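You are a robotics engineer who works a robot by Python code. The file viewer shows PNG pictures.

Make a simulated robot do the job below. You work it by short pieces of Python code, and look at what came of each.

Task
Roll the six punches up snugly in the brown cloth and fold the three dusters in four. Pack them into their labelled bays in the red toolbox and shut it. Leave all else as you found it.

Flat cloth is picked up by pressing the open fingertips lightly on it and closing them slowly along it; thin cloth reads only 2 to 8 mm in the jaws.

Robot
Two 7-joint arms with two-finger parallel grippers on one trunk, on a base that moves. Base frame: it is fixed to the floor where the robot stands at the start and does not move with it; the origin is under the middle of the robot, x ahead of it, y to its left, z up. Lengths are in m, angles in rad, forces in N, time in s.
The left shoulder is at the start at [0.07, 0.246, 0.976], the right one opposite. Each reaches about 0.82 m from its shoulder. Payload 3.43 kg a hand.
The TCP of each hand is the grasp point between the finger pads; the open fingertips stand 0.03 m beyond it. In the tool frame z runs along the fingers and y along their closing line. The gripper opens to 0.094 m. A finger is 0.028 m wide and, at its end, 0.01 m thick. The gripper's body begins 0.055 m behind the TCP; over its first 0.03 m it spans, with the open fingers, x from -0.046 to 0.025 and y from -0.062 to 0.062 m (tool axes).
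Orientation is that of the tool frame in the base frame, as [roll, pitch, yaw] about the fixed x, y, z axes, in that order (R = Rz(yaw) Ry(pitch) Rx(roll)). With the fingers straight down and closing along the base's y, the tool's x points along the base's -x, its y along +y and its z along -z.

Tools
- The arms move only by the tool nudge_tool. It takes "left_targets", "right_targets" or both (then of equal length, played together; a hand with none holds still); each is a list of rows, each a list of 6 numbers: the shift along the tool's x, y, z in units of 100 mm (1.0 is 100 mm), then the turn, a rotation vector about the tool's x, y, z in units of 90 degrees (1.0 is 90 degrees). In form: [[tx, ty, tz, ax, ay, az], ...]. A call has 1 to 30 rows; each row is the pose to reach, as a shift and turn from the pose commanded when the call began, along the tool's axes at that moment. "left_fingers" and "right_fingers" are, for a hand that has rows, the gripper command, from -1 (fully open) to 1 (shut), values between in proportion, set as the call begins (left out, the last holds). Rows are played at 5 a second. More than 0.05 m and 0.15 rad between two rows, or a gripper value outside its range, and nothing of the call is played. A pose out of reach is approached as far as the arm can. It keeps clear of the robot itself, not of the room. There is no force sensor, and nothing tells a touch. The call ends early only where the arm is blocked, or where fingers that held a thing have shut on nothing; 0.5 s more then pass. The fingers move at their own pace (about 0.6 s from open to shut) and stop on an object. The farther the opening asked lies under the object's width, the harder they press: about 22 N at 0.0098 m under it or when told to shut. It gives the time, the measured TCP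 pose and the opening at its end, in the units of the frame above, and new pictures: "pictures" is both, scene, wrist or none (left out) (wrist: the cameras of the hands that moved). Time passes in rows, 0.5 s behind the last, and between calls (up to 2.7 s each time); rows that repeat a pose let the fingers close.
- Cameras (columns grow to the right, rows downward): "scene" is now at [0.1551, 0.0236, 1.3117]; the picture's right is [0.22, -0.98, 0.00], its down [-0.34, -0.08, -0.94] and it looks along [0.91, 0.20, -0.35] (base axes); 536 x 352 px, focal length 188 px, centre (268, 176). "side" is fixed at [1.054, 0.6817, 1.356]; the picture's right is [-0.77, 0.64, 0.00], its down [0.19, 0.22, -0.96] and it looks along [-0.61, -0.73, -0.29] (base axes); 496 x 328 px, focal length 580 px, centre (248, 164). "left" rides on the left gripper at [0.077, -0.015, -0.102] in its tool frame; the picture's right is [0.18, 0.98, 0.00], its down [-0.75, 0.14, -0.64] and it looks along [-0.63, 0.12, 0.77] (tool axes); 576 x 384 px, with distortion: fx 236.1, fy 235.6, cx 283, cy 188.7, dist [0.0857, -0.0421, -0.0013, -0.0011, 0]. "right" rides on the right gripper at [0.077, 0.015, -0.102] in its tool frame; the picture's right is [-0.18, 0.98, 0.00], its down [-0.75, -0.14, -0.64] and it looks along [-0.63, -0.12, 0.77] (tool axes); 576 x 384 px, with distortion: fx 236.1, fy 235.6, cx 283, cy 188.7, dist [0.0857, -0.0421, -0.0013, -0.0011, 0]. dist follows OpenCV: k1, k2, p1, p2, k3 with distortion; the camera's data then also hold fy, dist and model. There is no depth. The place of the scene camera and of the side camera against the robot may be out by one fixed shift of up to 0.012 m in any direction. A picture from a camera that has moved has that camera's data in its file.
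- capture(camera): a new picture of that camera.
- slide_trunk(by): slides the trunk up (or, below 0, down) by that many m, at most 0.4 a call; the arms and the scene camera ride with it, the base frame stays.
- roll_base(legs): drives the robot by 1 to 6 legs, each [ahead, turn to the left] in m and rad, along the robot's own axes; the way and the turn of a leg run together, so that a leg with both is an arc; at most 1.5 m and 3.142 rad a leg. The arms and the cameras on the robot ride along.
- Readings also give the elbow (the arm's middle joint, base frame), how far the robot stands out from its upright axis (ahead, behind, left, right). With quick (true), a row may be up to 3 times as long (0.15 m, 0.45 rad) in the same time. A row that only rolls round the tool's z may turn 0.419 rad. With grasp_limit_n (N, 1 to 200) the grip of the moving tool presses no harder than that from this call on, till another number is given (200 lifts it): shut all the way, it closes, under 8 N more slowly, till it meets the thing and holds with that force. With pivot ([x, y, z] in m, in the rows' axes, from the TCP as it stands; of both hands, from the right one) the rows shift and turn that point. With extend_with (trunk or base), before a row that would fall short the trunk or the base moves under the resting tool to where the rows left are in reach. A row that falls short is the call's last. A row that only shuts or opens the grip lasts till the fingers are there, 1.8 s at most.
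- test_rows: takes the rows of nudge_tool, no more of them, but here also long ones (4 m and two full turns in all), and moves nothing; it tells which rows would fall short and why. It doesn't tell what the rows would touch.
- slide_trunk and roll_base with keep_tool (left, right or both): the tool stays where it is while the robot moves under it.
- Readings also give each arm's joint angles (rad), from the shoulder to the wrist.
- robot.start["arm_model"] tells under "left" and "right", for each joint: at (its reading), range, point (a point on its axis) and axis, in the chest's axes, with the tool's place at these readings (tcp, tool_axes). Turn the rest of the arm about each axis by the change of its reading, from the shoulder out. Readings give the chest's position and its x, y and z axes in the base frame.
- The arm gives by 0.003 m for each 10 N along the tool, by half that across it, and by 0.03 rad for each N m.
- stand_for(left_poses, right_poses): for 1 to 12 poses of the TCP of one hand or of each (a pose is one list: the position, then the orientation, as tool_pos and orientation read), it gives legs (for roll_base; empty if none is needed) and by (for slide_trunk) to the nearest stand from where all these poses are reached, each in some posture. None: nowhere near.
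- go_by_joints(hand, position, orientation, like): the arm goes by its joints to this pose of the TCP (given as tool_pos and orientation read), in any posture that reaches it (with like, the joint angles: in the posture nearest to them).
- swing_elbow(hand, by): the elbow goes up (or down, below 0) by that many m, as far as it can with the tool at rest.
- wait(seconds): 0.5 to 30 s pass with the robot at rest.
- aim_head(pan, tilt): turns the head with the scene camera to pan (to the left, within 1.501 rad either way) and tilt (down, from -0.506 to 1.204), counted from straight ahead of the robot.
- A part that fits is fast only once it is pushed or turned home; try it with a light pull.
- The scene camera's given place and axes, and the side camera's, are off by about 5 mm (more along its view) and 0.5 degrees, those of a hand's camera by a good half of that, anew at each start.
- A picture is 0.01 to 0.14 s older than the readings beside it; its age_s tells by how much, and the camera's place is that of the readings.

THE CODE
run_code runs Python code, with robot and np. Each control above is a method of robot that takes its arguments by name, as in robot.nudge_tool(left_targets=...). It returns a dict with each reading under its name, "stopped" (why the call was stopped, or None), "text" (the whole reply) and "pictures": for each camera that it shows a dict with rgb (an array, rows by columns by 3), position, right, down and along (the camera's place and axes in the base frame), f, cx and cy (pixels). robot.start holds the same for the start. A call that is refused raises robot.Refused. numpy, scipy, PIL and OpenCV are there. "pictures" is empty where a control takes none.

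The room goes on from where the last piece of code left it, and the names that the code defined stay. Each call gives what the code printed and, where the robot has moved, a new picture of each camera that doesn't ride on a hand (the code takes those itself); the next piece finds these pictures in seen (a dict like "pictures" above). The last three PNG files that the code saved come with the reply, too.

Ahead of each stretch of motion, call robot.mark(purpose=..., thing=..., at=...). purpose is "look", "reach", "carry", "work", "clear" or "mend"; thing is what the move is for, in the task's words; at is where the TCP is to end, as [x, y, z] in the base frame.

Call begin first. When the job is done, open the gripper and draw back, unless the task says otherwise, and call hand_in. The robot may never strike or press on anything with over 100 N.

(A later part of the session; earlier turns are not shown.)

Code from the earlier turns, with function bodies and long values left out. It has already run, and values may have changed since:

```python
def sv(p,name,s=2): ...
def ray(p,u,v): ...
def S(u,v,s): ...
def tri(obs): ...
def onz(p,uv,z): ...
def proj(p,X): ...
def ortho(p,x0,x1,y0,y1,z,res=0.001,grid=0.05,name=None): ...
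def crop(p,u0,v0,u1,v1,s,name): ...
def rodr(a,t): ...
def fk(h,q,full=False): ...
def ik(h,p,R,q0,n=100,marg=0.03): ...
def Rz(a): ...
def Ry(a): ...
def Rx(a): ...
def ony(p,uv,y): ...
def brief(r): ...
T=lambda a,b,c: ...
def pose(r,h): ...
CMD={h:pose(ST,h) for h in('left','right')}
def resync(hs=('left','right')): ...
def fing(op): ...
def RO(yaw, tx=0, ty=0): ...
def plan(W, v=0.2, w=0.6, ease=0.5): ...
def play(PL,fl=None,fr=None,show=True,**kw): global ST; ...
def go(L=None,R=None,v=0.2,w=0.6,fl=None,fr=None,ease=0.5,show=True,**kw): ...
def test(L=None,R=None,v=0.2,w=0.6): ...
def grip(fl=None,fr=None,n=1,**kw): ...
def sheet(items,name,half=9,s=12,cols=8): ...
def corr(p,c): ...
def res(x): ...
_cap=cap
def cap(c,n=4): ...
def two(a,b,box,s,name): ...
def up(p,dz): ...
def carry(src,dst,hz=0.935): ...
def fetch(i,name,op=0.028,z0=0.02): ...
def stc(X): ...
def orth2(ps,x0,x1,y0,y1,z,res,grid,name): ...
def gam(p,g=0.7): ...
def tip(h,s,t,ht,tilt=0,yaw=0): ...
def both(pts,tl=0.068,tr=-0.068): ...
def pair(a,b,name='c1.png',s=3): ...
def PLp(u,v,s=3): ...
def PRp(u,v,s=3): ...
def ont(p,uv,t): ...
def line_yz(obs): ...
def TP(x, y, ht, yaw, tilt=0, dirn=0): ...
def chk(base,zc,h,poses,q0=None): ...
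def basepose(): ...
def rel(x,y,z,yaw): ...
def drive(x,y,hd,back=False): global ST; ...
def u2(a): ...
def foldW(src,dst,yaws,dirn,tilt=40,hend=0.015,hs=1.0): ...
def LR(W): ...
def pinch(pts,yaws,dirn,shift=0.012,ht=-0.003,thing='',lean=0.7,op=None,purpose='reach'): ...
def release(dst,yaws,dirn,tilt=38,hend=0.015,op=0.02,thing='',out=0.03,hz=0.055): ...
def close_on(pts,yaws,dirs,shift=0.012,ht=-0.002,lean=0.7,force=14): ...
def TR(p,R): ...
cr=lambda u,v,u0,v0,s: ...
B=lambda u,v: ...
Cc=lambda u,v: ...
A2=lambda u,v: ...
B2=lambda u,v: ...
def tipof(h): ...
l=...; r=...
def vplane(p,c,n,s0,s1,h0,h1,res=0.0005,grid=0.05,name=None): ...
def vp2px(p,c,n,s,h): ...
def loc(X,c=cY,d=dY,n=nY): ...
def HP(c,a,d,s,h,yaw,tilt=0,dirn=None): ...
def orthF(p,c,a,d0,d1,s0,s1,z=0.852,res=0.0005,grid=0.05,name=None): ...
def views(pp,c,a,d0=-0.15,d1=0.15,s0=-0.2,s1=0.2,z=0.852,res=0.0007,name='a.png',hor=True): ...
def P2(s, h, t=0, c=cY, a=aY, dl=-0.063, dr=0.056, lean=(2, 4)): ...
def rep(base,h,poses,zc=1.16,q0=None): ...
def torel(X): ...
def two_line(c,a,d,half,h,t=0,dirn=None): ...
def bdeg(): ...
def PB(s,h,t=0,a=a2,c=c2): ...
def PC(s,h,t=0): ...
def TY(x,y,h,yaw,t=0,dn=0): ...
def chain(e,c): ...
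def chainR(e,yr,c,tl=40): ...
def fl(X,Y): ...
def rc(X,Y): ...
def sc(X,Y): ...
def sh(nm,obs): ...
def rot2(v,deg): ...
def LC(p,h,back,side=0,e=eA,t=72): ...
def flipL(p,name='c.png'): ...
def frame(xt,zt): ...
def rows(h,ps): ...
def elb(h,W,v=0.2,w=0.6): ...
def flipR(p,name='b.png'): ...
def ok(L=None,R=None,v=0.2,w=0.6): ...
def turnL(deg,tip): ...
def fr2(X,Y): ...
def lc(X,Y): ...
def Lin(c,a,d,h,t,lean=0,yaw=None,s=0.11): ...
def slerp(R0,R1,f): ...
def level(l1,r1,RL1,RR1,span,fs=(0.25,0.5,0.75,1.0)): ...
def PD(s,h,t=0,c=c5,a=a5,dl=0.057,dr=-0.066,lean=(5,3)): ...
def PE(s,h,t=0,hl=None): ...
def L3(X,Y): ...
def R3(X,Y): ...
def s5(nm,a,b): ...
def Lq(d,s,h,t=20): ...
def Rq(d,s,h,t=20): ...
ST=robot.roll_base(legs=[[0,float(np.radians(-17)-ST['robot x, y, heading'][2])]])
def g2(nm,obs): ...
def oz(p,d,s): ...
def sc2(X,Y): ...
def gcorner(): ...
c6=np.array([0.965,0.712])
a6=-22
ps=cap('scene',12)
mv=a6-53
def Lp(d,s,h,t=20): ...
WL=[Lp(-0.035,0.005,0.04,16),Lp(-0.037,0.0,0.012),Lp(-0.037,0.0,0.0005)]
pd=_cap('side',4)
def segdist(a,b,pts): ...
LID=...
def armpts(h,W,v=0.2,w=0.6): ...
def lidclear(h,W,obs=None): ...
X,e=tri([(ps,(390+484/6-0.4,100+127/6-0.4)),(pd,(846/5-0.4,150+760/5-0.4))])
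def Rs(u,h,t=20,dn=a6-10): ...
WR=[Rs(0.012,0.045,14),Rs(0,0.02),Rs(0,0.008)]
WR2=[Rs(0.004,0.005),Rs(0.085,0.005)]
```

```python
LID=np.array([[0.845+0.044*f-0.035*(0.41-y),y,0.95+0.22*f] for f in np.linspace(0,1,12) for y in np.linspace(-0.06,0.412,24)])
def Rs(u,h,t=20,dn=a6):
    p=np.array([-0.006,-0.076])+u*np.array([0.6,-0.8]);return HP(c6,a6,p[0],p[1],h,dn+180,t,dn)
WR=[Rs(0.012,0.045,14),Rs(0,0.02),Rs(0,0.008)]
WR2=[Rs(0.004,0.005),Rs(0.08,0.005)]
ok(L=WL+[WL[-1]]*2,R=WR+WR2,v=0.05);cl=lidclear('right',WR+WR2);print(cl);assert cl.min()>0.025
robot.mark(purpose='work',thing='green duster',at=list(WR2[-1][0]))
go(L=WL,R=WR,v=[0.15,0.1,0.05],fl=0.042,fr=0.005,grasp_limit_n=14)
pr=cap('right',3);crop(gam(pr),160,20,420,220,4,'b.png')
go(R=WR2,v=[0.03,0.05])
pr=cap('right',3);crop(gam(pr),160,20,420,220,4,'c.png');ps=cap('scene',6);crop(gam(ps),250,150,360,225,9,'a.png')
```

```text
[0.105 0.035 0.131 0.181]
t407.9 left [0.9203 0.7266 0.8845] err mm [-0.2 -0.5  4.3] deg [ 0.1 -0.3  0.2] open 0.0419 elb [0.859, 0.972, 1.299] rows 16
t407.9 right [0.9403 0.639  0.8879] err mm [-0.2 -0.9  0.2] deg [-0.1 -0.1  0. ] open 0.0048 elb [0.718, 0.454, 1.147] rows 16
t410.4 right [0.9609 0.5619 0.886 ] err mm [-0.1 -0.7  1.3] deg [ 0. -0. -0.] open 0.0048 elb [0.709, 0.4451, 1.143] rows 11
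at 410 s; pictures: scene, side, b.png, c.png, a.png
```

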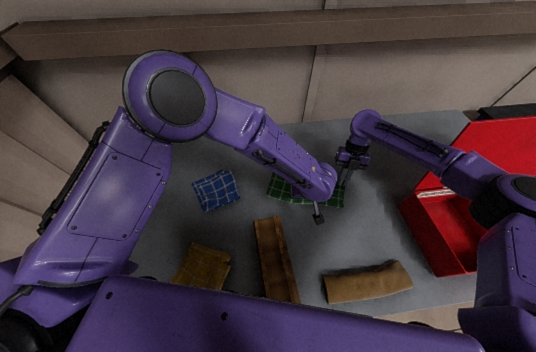

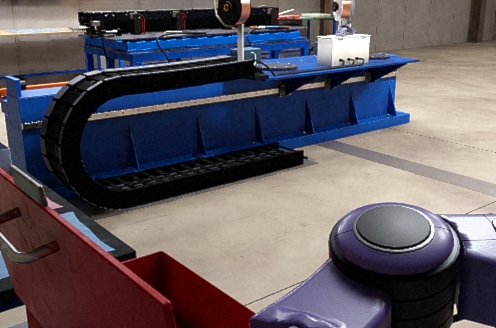

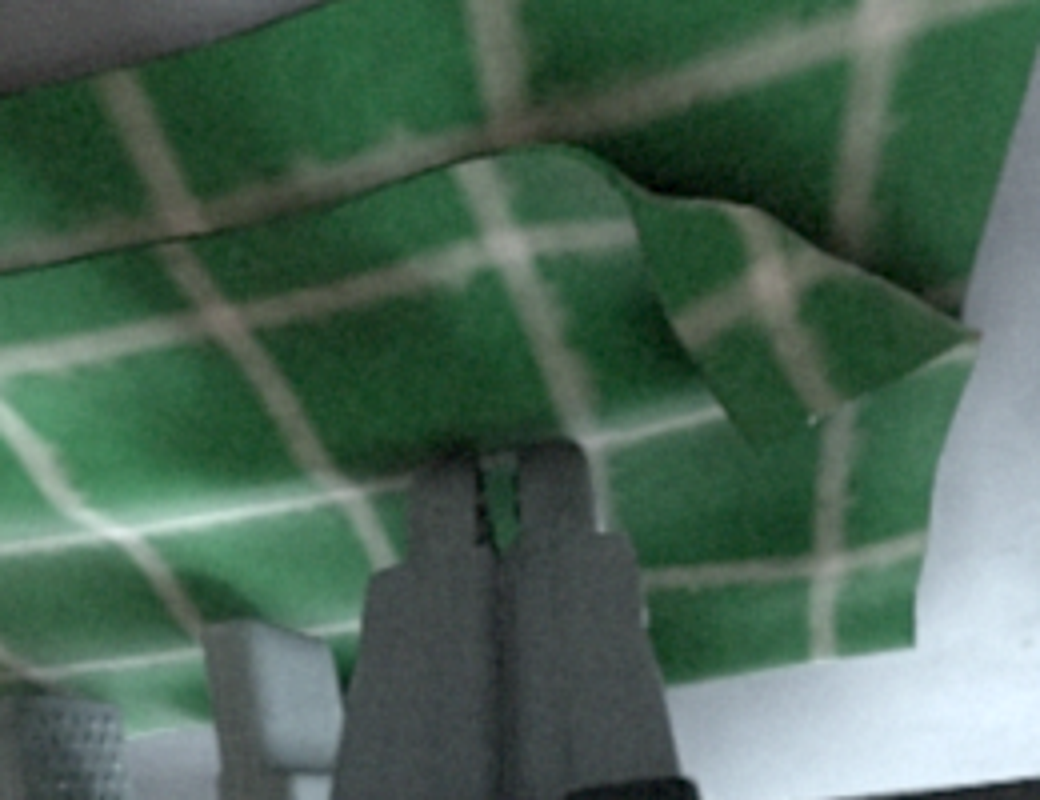

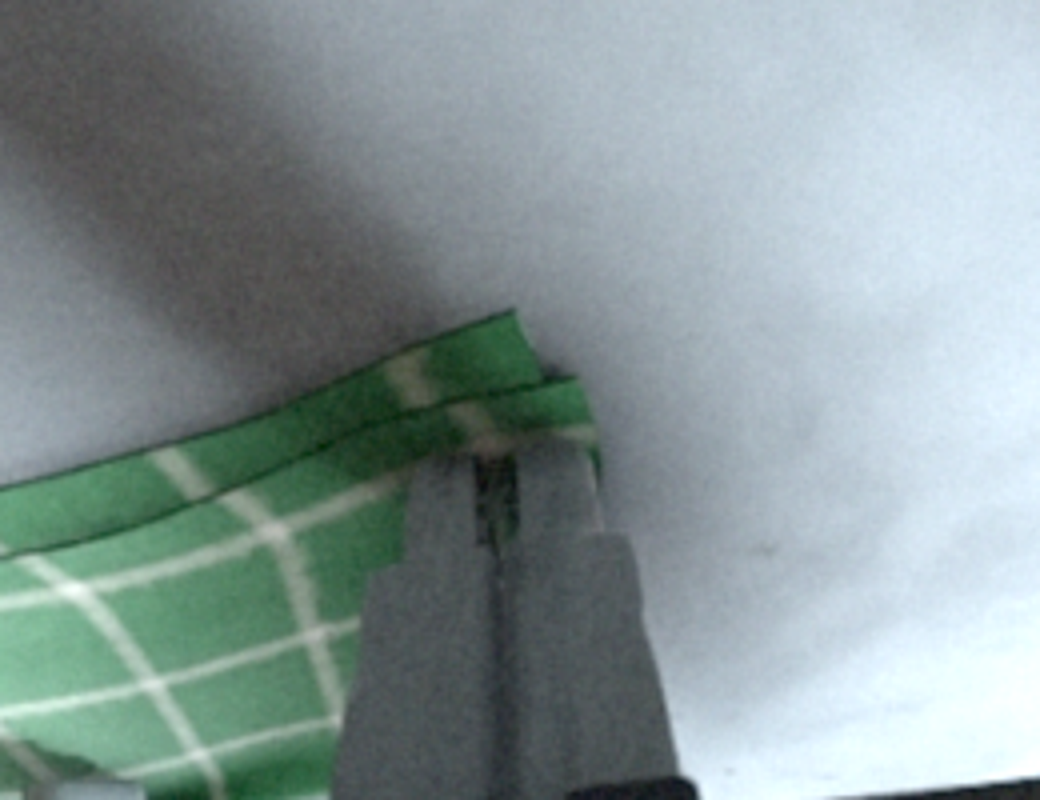

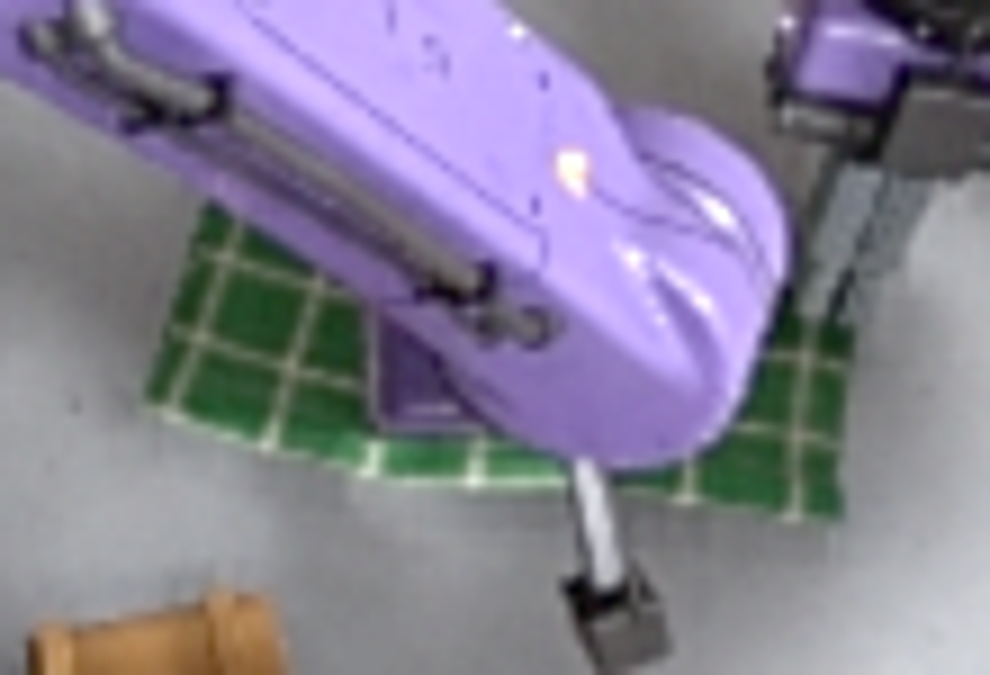

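```python
s0=-0.012
def PG(s,h,t=0,dl=-0.063,dr=0.053):return P2(s,h,t,c6,a6,dl,dr,(2,5))
p1=PG(s0,0.035)
WL=[Lp(-0.04,0.0,0.025,17),p1[0]];WR=[Rs(0.08,0.03,16),p1[1]]
ok(L=WL,R=WR);cl=lidclear('right',WR);print(cl);assert cl.min()>0.025
robot.mark(purpose='reach',thing='green duster',at=list(PG(s0,0)[0][0]))
go(L=WL,R=WR,v=[0.1,0.15],fl=0.042,fr=0.042)
pr=cap('right',4); pl=cap('left',3)
views([pl,pr],c6,a6,-0.11,0.11,-0.17,0.15,res=0.0004)
```

```text
[0.092 0.035 0.121 0.192]
t412.8 left [0.9012 0.7245 0.9161] err mm [ 0.1 -0.4 -0.4] deg [ 0.2 -0.1  0.1] open 0.0419 elb [0.9, 1.017, 1.274] rows 9
t412.8 right [1.0123 0.6784 0.9167] err mm [ 0.2 -1.6  0.3] deg [ 0.1 -0.  -0. ] open 0.0416 elb [0.749, 0.491, 1.159] rows 9
at 413 s; pictures: scene, side, a.png
```

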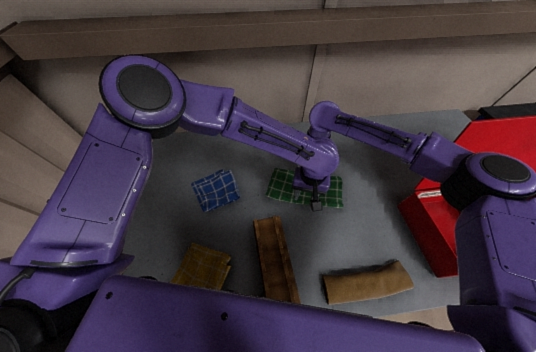

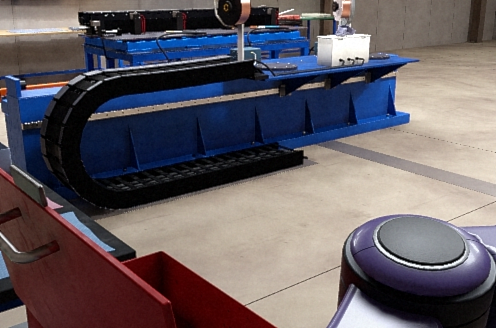

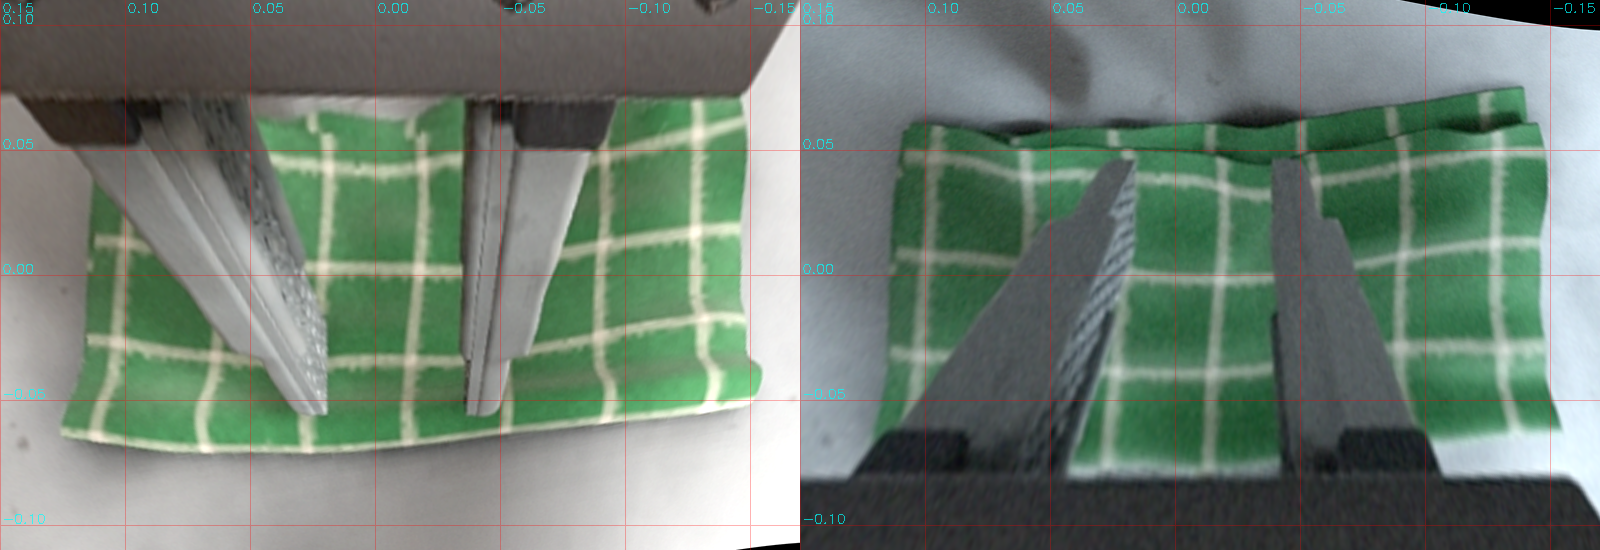

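```python
def PG(h,hr=None,s=0.0,t=0):
    l=P2(-0.013+s,h,t,c6,a6,-0.063,0.051,(2,8))[0];r=P2(-0.016+s,h if hr is None else hr,t,c6,a6,-0.063,0.051,(2,8))[1];return l,r
g=PG(-0.0008,-0.0008)
ok(L=[g[0]],R=[g[1]])
go(L=[g[0]],R=[g[1]],v=0.06)
pr=cap('right',2); pl=cap('left',2);pair(pl,pr,'b.png')
robot.mark(purpose='work',thing='green duster',at=list(g[0][0]))
grip(0,0,n=1,grasp_limit_n=7.9)
pr=cap('right',3); pl=cap('left',3)
pair(pl,pr,'c.png')
```

```text
t414.2 left [0.9006 0.7239 0.8818] err mm [-0.1 -0.   1.1] deg [ 0.2 -0.1  0.1] open 0.0419 elb [0.903, 1.007, 1.255] rows 6
t414.2 right [1.011  0.6757 0.8831] err mm [ 0.8 -0.8  2.7] deg [-0.1 -0.2  0.1] open 0.0416 elb [0.753, 0.498, 1.142] rows 6
t418.0 left [0.9002 0.7242 0.8818] err mm [-0.5  0.3  1.1] deg [ 0.  -0.2  0. ] open 0.0045 elb [0.903, 1.006, 1.257] rows 1
t418.0 right [1.0107 0.6756 0.883 ] err mm [ 0.5 -0.9  2.6] deg [-0.1 -0.3  0.1] open 0.0048 elb [0.752, 0.497, 1.138] rows 1
at 418 s; pictures: scene, side, b.png, c.png
```

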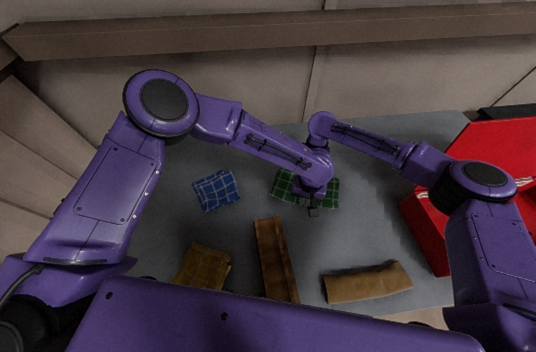

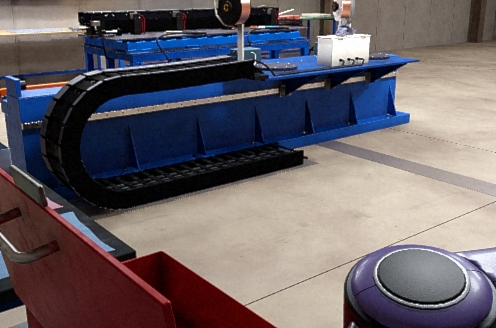

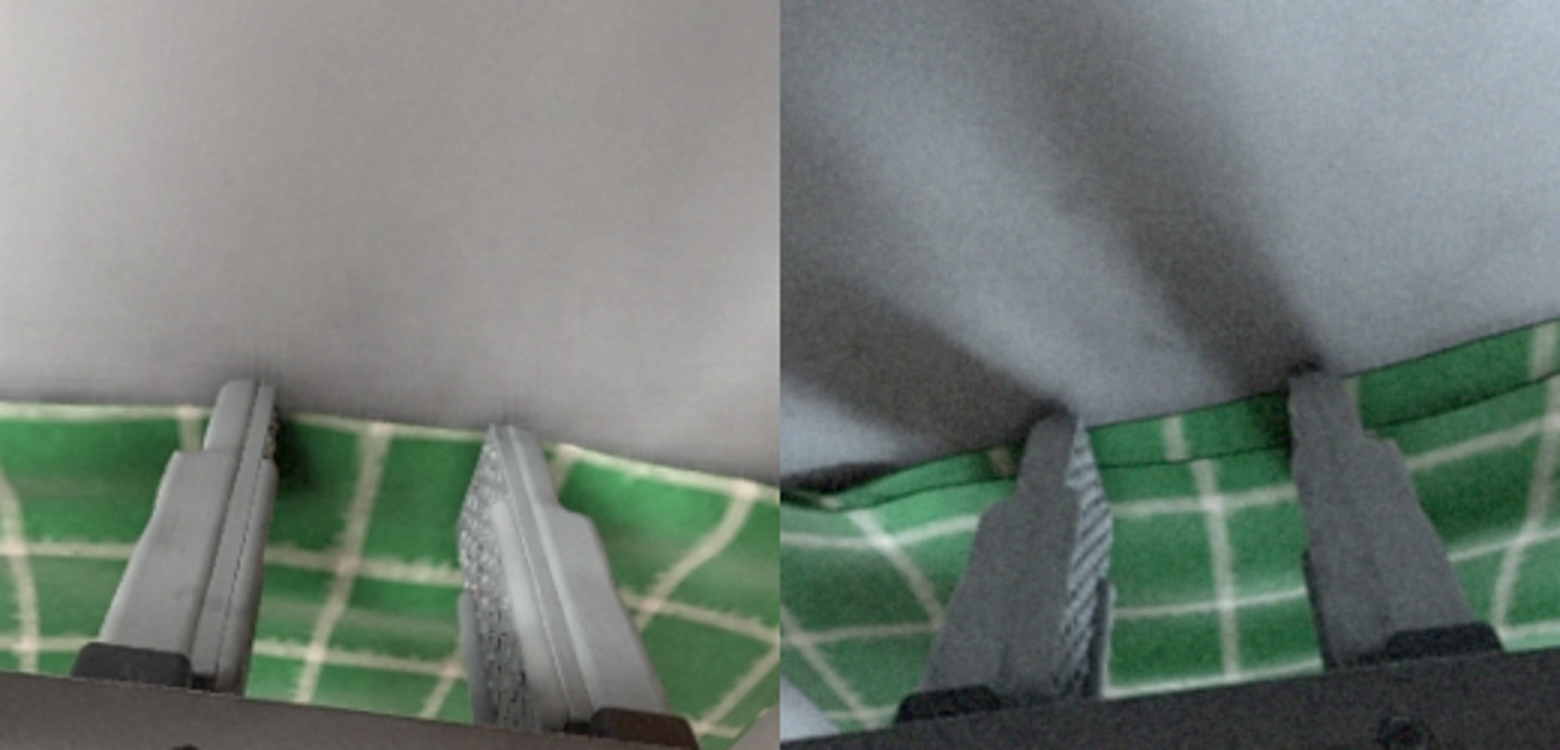

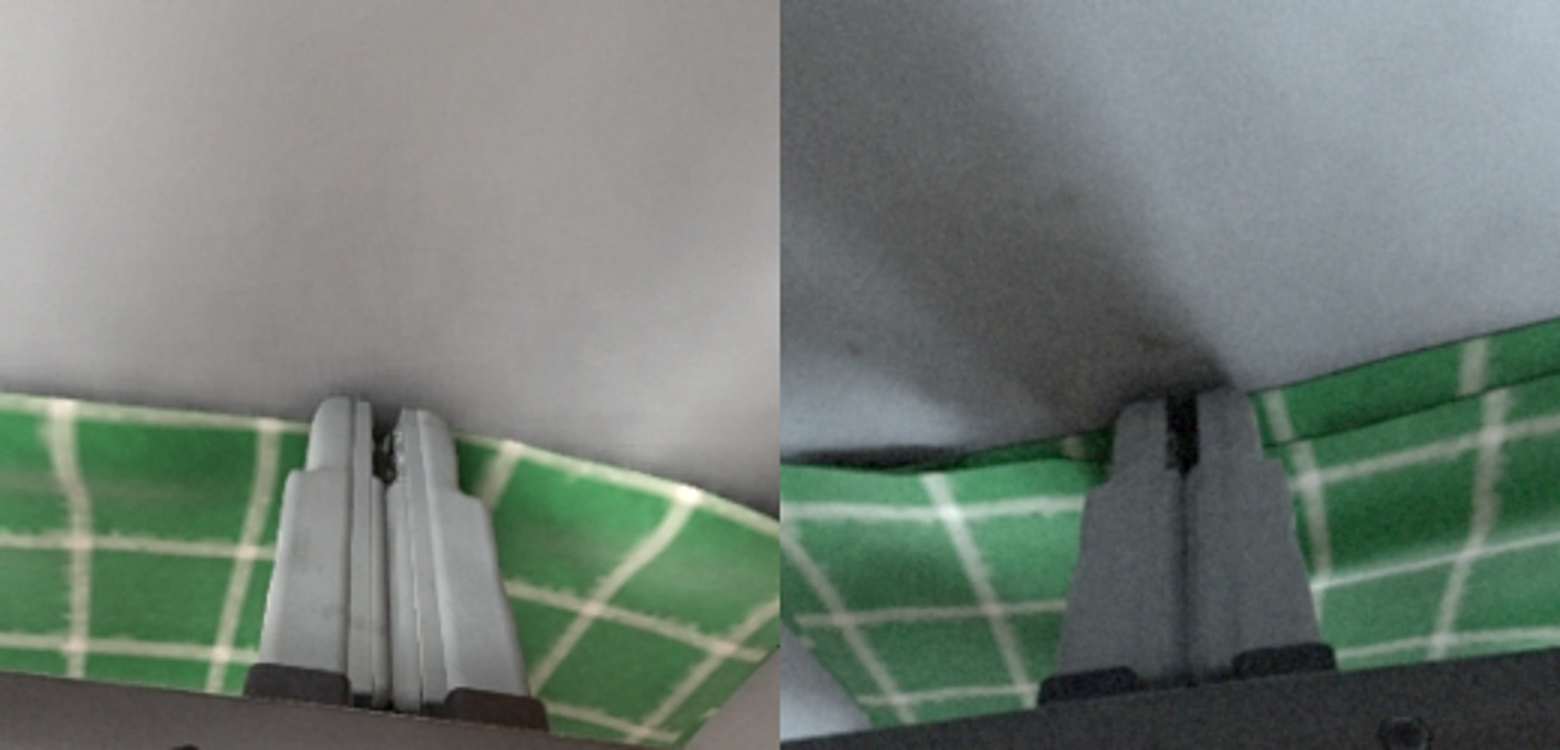

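```python
import inspect
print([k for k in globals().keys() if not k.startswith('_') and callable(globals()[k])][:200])
brief()
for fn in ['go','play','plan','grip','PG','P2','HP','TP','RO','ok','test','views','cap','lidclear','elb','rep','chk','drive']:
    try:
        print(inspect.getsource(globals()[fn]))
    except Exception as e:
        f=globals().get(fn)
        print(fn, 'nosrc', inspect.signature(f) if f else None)
```

```text
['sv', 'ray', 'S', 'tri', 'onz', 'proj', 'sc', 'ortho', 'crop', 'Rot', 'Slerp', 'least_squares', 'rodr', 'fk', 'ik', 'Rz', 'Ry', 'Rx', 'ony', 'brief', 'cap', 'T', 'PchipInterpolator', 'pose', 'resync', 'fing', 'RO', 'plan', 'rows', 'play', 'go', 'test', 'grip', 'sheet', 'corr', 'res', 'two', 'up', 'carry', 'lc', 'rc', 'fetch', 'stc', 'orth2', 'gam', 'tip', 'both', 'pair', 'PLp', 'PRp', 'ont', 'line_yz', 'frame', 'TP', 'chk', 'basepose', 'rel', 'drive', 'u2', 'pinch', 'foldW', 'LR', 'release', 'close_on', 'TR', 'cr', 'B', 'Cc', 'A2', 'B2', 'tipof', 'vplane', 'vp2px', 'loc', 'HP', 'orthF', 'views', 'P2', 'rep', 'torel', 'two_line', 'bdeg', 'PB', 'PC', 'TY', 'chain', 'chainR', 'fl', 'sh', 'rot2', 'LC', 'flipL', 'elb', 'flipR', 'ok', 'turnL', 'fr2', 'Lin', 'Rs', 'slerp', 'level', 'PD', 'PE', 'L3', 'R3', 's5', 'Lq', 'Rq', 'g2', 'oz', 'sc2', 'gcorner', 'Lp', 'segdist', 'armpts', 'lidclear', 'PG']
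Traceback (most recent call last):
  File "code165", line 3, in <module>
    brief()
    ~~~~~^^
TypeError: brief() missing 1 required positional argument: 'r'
at 418 s; pictures: none, as the robot has not moved
```

```python
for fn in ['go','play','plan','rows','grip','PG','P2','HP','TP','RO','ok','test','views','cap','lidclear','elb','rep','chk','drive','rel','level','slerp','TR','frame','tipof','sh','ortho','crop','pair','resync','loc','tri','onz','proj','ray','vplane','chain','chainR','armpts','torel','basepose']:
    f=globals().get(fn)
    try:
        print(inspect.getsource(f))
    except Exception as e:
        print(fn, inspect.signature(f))
print(ST.keys() if hasattr(ST,'keys') else ST)
print(CMD)
l=cap('left','g0l'); r=cap('right','g0r'); s=cap('scene','g0s')
pair(l,r,'pp.png')
```

```text
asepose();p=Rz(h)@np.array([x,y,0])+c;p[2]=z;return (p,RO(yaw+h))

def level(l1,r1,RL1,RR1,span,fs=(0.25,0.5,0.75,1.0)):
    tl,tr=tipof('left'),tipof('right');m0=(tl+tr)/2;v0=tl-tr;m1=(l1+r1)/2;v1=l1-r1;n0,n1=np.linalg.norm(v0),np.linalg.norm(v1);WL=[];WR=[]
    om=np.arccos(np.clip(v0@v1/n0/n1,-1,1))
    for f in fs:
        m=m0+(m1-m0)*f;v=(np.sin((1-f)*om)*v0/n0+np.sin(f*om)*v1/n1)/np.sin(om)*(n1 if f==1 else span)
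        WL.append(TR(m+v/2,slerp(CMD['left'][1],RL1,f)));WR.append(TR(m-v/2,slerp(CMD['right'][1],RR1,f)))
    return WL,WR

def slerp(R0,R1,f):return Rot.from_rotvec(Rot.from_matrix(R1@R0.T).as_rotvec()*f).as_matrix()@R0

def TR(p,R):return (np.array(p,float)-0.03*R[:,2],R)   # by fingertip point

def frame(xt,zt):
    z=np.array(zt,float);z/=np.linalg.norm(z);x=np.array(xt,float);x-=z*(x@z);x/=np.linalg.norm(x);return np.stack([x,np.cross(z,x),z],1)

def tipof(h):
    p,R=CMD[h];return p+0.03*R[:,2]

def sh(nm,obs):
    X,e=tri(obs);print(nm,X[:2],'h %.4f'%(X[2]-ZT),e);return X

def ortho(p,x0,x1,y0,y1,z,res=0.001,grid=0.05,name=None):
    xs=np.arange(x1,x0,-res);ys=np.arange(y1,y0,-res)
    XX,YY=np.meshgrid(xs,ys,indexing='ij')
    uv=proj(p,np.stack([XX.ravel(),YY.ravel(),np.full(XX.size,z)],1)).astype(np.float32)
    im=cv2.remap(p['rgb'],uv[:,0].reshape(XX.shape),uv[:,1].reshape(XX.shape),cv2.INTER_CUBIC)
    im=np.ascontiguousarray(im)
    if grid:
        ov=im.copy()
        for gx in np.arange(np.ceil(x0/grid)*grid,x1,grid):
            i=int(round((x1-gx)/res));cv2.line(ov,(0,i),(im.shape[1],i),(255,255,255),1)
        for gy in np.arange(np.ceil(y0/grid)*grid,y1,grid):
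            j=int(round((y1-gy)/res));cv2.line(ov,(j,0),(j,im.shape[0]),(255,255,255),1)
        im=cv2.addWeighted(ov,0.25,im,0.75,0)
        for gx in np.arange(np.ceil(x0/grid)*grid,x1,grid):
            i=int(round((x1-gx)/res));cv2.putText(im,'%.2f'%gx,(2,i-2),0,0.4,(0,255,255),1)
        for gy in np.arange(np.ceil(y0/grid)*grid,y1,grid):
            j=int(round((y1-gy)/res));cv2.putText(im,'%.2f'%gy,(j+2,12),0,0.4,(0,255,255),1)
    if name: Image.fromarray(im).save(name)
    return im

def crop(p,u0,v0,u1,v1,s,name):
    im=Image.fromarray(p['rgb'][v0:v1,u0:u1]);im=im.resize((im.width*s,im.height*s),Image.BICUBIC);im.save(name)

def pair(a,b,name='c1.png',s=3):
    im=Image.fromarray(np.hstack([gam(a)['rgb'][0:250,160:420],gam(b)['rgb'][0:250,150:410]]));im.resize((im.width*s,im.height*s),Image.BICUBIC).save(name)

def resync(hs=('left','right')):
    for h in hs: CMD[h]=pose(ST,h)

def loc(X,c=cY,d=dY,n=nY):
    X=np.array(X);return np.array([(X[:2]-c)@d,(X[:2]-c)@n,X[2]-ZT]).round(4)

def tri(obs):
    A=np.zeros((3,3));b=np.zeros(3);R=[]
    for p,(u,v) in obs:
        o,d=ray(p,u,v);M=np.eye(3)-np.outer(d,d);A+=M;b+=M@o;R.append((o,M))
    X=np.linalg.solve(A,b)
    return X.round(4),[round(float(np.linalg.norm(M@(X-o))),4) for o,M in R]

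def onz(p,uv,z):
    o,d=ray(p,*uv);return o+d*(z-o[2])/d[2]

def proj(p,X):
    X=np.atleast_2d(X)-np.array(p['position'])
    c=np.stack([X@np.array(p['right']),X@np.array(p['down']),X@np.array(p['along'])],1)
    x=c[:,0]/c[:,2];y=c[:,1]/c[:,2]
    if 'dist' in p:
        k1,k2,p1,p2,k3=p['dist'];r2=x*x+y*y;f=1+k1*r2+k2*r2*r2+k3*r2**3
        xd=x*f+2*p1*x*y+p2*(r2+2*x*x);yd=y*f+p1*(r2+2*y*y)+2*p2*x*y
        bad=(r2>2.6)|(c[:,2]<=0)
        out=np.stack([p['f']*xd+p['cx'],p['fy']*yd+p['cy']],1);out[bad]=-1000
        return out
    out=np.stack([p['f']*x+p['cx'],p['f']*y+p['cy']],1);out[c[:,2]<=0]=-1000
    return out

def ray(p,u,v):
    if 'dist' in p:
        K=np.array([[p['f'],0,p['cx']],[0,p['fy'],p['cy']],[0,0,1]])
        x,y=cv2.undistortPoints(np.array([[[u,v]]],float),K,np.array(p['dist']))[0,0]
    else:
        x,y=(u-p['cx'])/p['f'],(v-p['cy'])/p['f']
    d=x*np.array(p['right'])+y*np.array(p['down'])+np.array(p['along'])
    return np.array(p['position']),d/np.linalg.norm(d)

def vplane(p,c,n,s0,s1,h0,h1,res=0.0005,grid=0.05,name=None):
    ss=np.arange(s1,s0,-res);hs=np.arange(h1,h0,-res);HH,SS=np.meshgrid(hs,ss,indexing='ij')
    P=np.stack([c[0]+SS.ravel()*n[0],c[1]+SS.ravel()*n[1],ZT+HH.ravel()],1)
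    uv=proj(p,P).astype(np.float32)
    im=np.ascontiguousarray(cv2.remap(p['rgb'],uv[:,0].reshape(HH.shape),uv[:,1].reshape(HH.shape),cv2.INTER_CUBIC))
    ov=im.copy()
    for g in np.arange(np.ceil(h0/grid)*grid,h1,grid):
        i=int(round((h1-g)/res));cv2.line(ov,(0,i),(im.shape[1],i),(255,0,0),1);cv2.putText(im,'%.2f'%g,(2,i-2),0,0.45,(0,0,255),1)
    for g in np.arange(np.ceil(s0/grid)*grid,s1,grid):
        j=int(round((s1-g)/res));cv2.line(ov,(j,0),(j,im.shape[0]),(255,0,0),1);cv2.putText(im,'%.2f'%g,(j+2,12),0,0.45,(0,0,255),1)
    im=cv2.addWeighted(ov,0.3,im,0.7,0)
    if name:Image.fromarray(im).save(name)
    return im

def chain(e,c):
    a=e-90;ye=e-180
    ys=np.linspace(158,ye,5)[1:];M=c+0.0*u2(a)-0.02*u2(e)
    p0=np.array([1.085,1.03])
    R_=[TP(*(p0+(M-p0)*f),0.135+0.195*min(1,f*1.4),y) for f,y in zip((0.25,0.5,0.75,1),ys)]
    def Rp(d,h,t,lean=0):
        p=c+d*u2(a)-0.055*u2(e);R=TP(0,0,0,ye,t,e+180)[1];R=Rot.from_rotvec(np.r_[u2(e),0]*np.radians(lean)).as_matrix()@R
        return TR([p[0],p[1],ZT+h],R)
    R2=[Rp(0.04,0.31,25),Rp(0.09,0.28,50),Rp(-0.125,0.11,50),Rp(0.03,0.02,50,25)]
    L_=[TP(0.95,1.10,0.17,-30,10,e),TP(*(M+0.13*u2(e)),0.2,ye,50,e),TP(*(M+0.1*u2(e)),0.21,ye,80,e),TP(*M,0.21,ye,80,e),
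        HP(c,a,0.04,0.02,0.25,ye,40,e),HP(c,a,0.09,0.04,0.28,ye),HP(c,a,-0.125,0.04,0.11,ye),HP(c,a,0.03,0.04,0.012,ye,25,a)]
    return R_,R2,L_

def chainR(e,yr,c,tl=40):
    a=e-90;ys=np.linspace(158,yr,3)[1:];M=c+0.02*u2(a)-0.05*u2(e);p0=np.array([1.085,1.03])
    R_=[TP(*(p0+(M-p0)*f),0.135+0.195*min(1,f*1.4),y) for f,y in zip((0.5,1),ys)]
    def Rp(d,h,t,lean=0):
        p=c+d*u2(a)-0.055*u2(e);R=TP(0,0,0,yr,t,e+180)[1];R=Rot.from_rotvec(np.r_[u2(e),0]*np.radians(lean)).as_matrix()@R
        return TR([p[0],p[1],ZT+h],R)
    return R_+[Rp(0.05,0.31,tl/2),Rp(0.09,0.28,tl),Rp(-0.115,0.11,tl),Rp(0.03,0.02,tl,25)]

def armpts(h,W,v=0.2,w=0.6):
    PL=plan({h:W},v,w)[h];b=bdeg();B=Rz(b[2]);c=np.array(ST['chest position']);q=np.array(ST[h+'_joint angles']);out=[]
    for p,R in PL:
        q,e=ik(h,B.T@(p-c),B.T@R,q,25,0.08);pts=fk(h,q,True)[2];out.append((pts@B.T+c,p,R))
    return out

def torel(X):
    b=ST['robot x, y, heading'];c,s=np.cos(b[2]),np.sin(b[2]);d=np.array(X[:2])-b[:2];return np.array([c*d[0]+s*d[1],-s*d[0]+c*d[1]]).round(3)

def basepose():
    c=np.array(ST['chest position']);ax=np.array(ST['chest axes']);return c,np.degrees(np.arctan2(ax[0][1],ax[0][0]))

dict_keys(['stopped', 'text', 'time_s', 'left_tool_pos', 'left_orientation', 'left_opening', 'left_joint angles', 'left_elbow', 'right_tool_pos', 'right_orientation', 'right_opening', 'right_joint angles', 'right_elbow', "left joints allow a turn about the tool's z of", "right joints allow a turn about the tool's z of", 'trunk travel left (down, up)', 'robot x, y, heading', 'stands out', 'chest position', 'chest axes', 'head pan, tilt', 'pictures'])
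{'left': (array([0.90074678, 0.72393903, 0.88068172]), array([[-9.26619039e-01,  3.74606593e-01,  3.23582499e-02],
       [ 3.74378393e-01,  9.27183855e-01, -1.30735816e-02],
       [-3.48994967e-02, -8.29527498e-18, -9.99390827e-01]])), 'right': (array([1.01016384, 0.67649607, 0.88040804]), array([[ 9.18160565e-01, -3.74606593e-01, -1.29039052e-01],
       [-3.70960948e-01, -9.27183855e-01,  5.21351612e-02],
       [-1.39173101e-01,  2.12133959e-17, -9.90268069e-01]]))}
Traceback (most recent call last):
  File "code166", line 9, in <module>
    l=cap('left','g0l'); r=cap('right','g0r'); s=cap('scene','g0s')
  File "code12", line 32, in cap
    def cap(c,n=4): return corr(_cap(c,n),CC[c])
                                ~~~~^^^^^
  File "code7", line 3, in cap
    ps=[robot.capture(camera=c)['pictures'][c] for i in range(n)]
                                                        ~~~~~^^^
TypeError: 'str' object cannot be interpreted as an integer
at 418 s; pictures: none, as the robot has not moved
```

```python
l=cap('left'); r=cap('right'); s=cap('scene')
pair(l,r,'pp.png')
```

```text
at 422 s; pictures: pp.png
```

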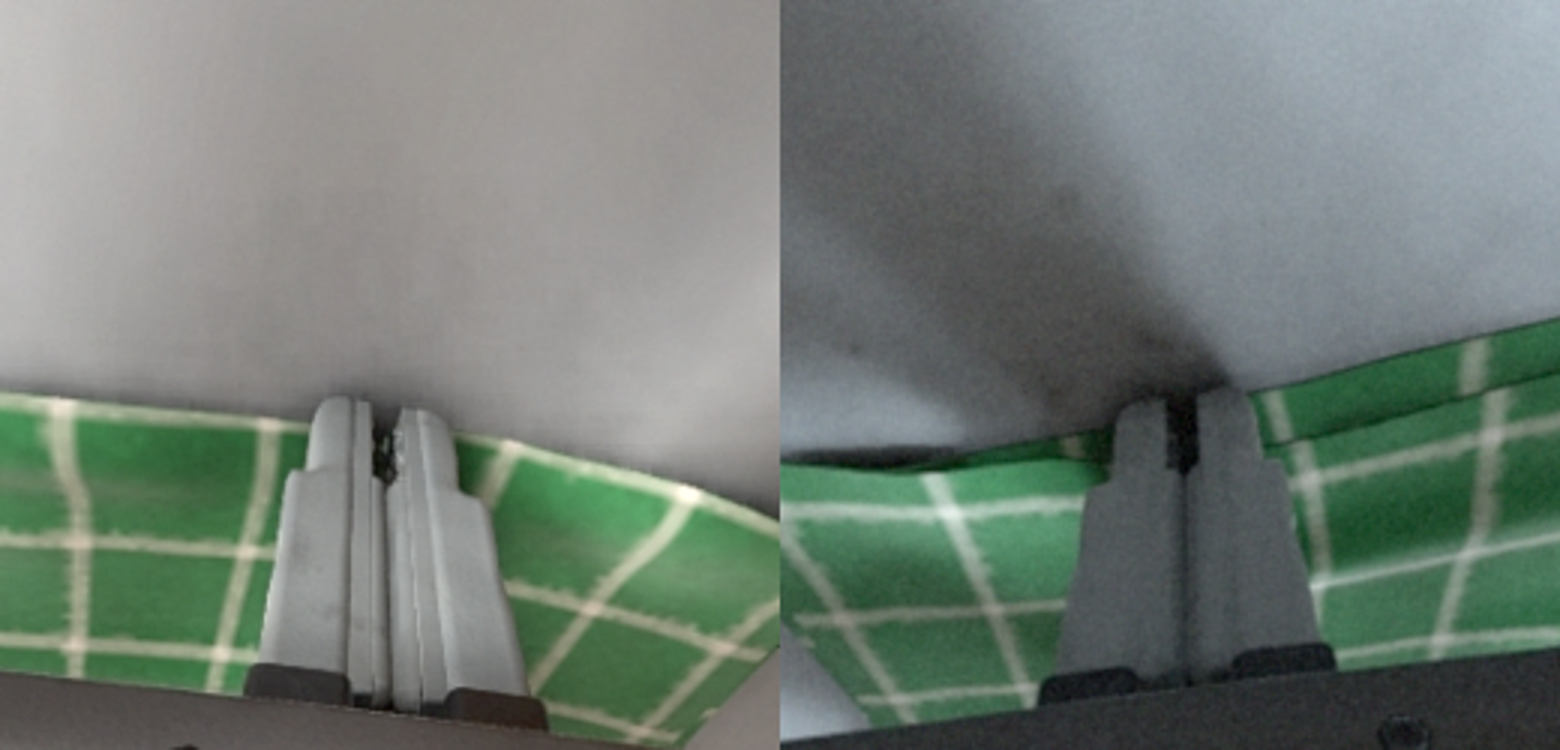

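```python
robot.mark(purpose='work',thing='green duster',at=[float(x) for x in PG(0.055)[0][0]])
a=PG(0.003);b=PG(0.055)
ok(L=[a[0],b[0]],R=[a[1],b[1]])
go(L=[a[0],b[0]],R=[a[1],b[1]],v=[0.01,0.05],fl=0,fr=0,grasp_limit_n=16)
l=cap('left'); r=cap('right'); s=cap('scene'); sd=_cap('side')
pair(l,r,'pp.png')
crop(gam(s),170,90,370,290,5,'s.png')
```

```text
t424.9 left [0.9009 0.7235 0.9361] err mm [ 0.2 -0.4 -0.4] deg [ 0.1 -0.2  0. ] open 0.0042 elb [0.896, 1.021, 1.286] rows 10
t424.9 right [1.0101 0.6759 0.9363] err mm [-0.1 -0.6  0.1] deg [-0.1  0.1  0.1] open 0.0045 elb [0.751, 0.493, 1.169] rows 10
at 425 s; pictures: scene, side, pp.png, s.png
```

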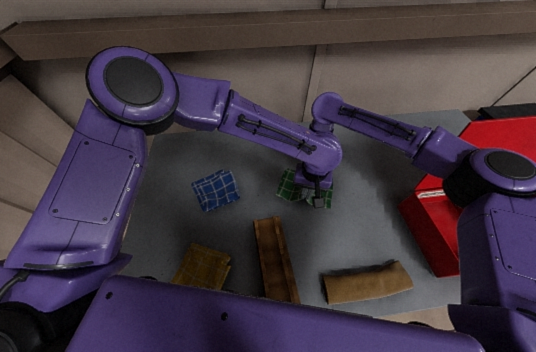

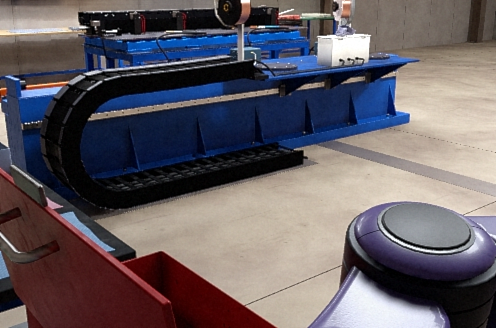

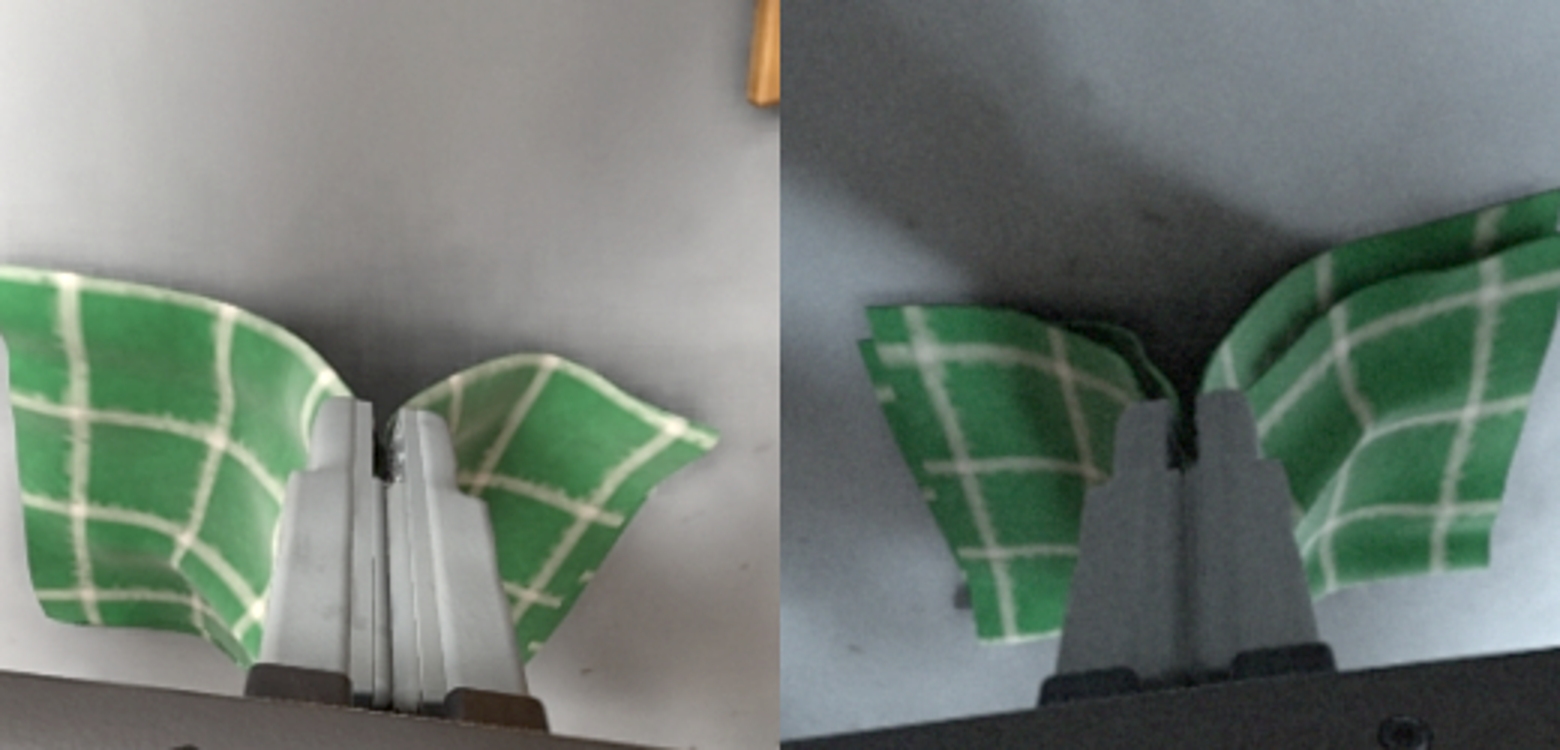

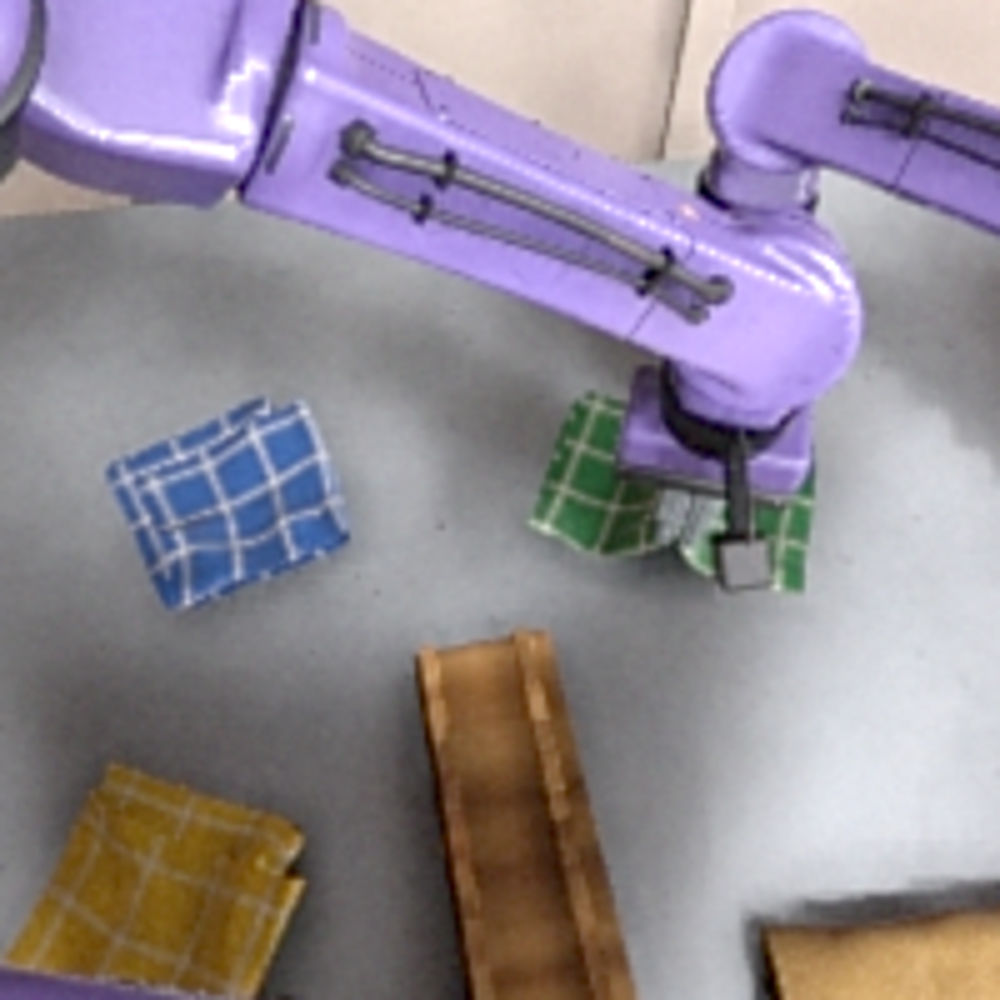

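```python
b=PG(0.138)
robot.mark(purpose='work',thing='green duster',at=[float(x) for x in b[0][0]])
ok(L=[b[0]],R=[b[1]])
print(lidclear('right',[b[1]]))
go(L=[b[0]],R=[b[1]],v=0.07)
l=cap('left'); r=cap('right'); s=cap('scene')
pair(l,r,'pp.png')
crop(gam(s),250,130,370,250,8,'s.png')
```

```text
[0.093 0.094 0.228 0.283]
t427.5 left [0.9009 0.7233 1.019 ] err mm [ 0.2 -0.6 -0.5] deg [ 0.1 -0.2  0. ] open 0.0042 elb [0.884, 1.042, 1.321] rows 9
t427.5 right [1.0099 0.6757 1.0194] err mm [-0.3 -0.8  0.2] deg [-0.   0.2  0.1] open 0.0045 elb [0.747, 0.494, 1.211] rows 9
at 428 s; pictures: scene, side, pp.png, s.png
```

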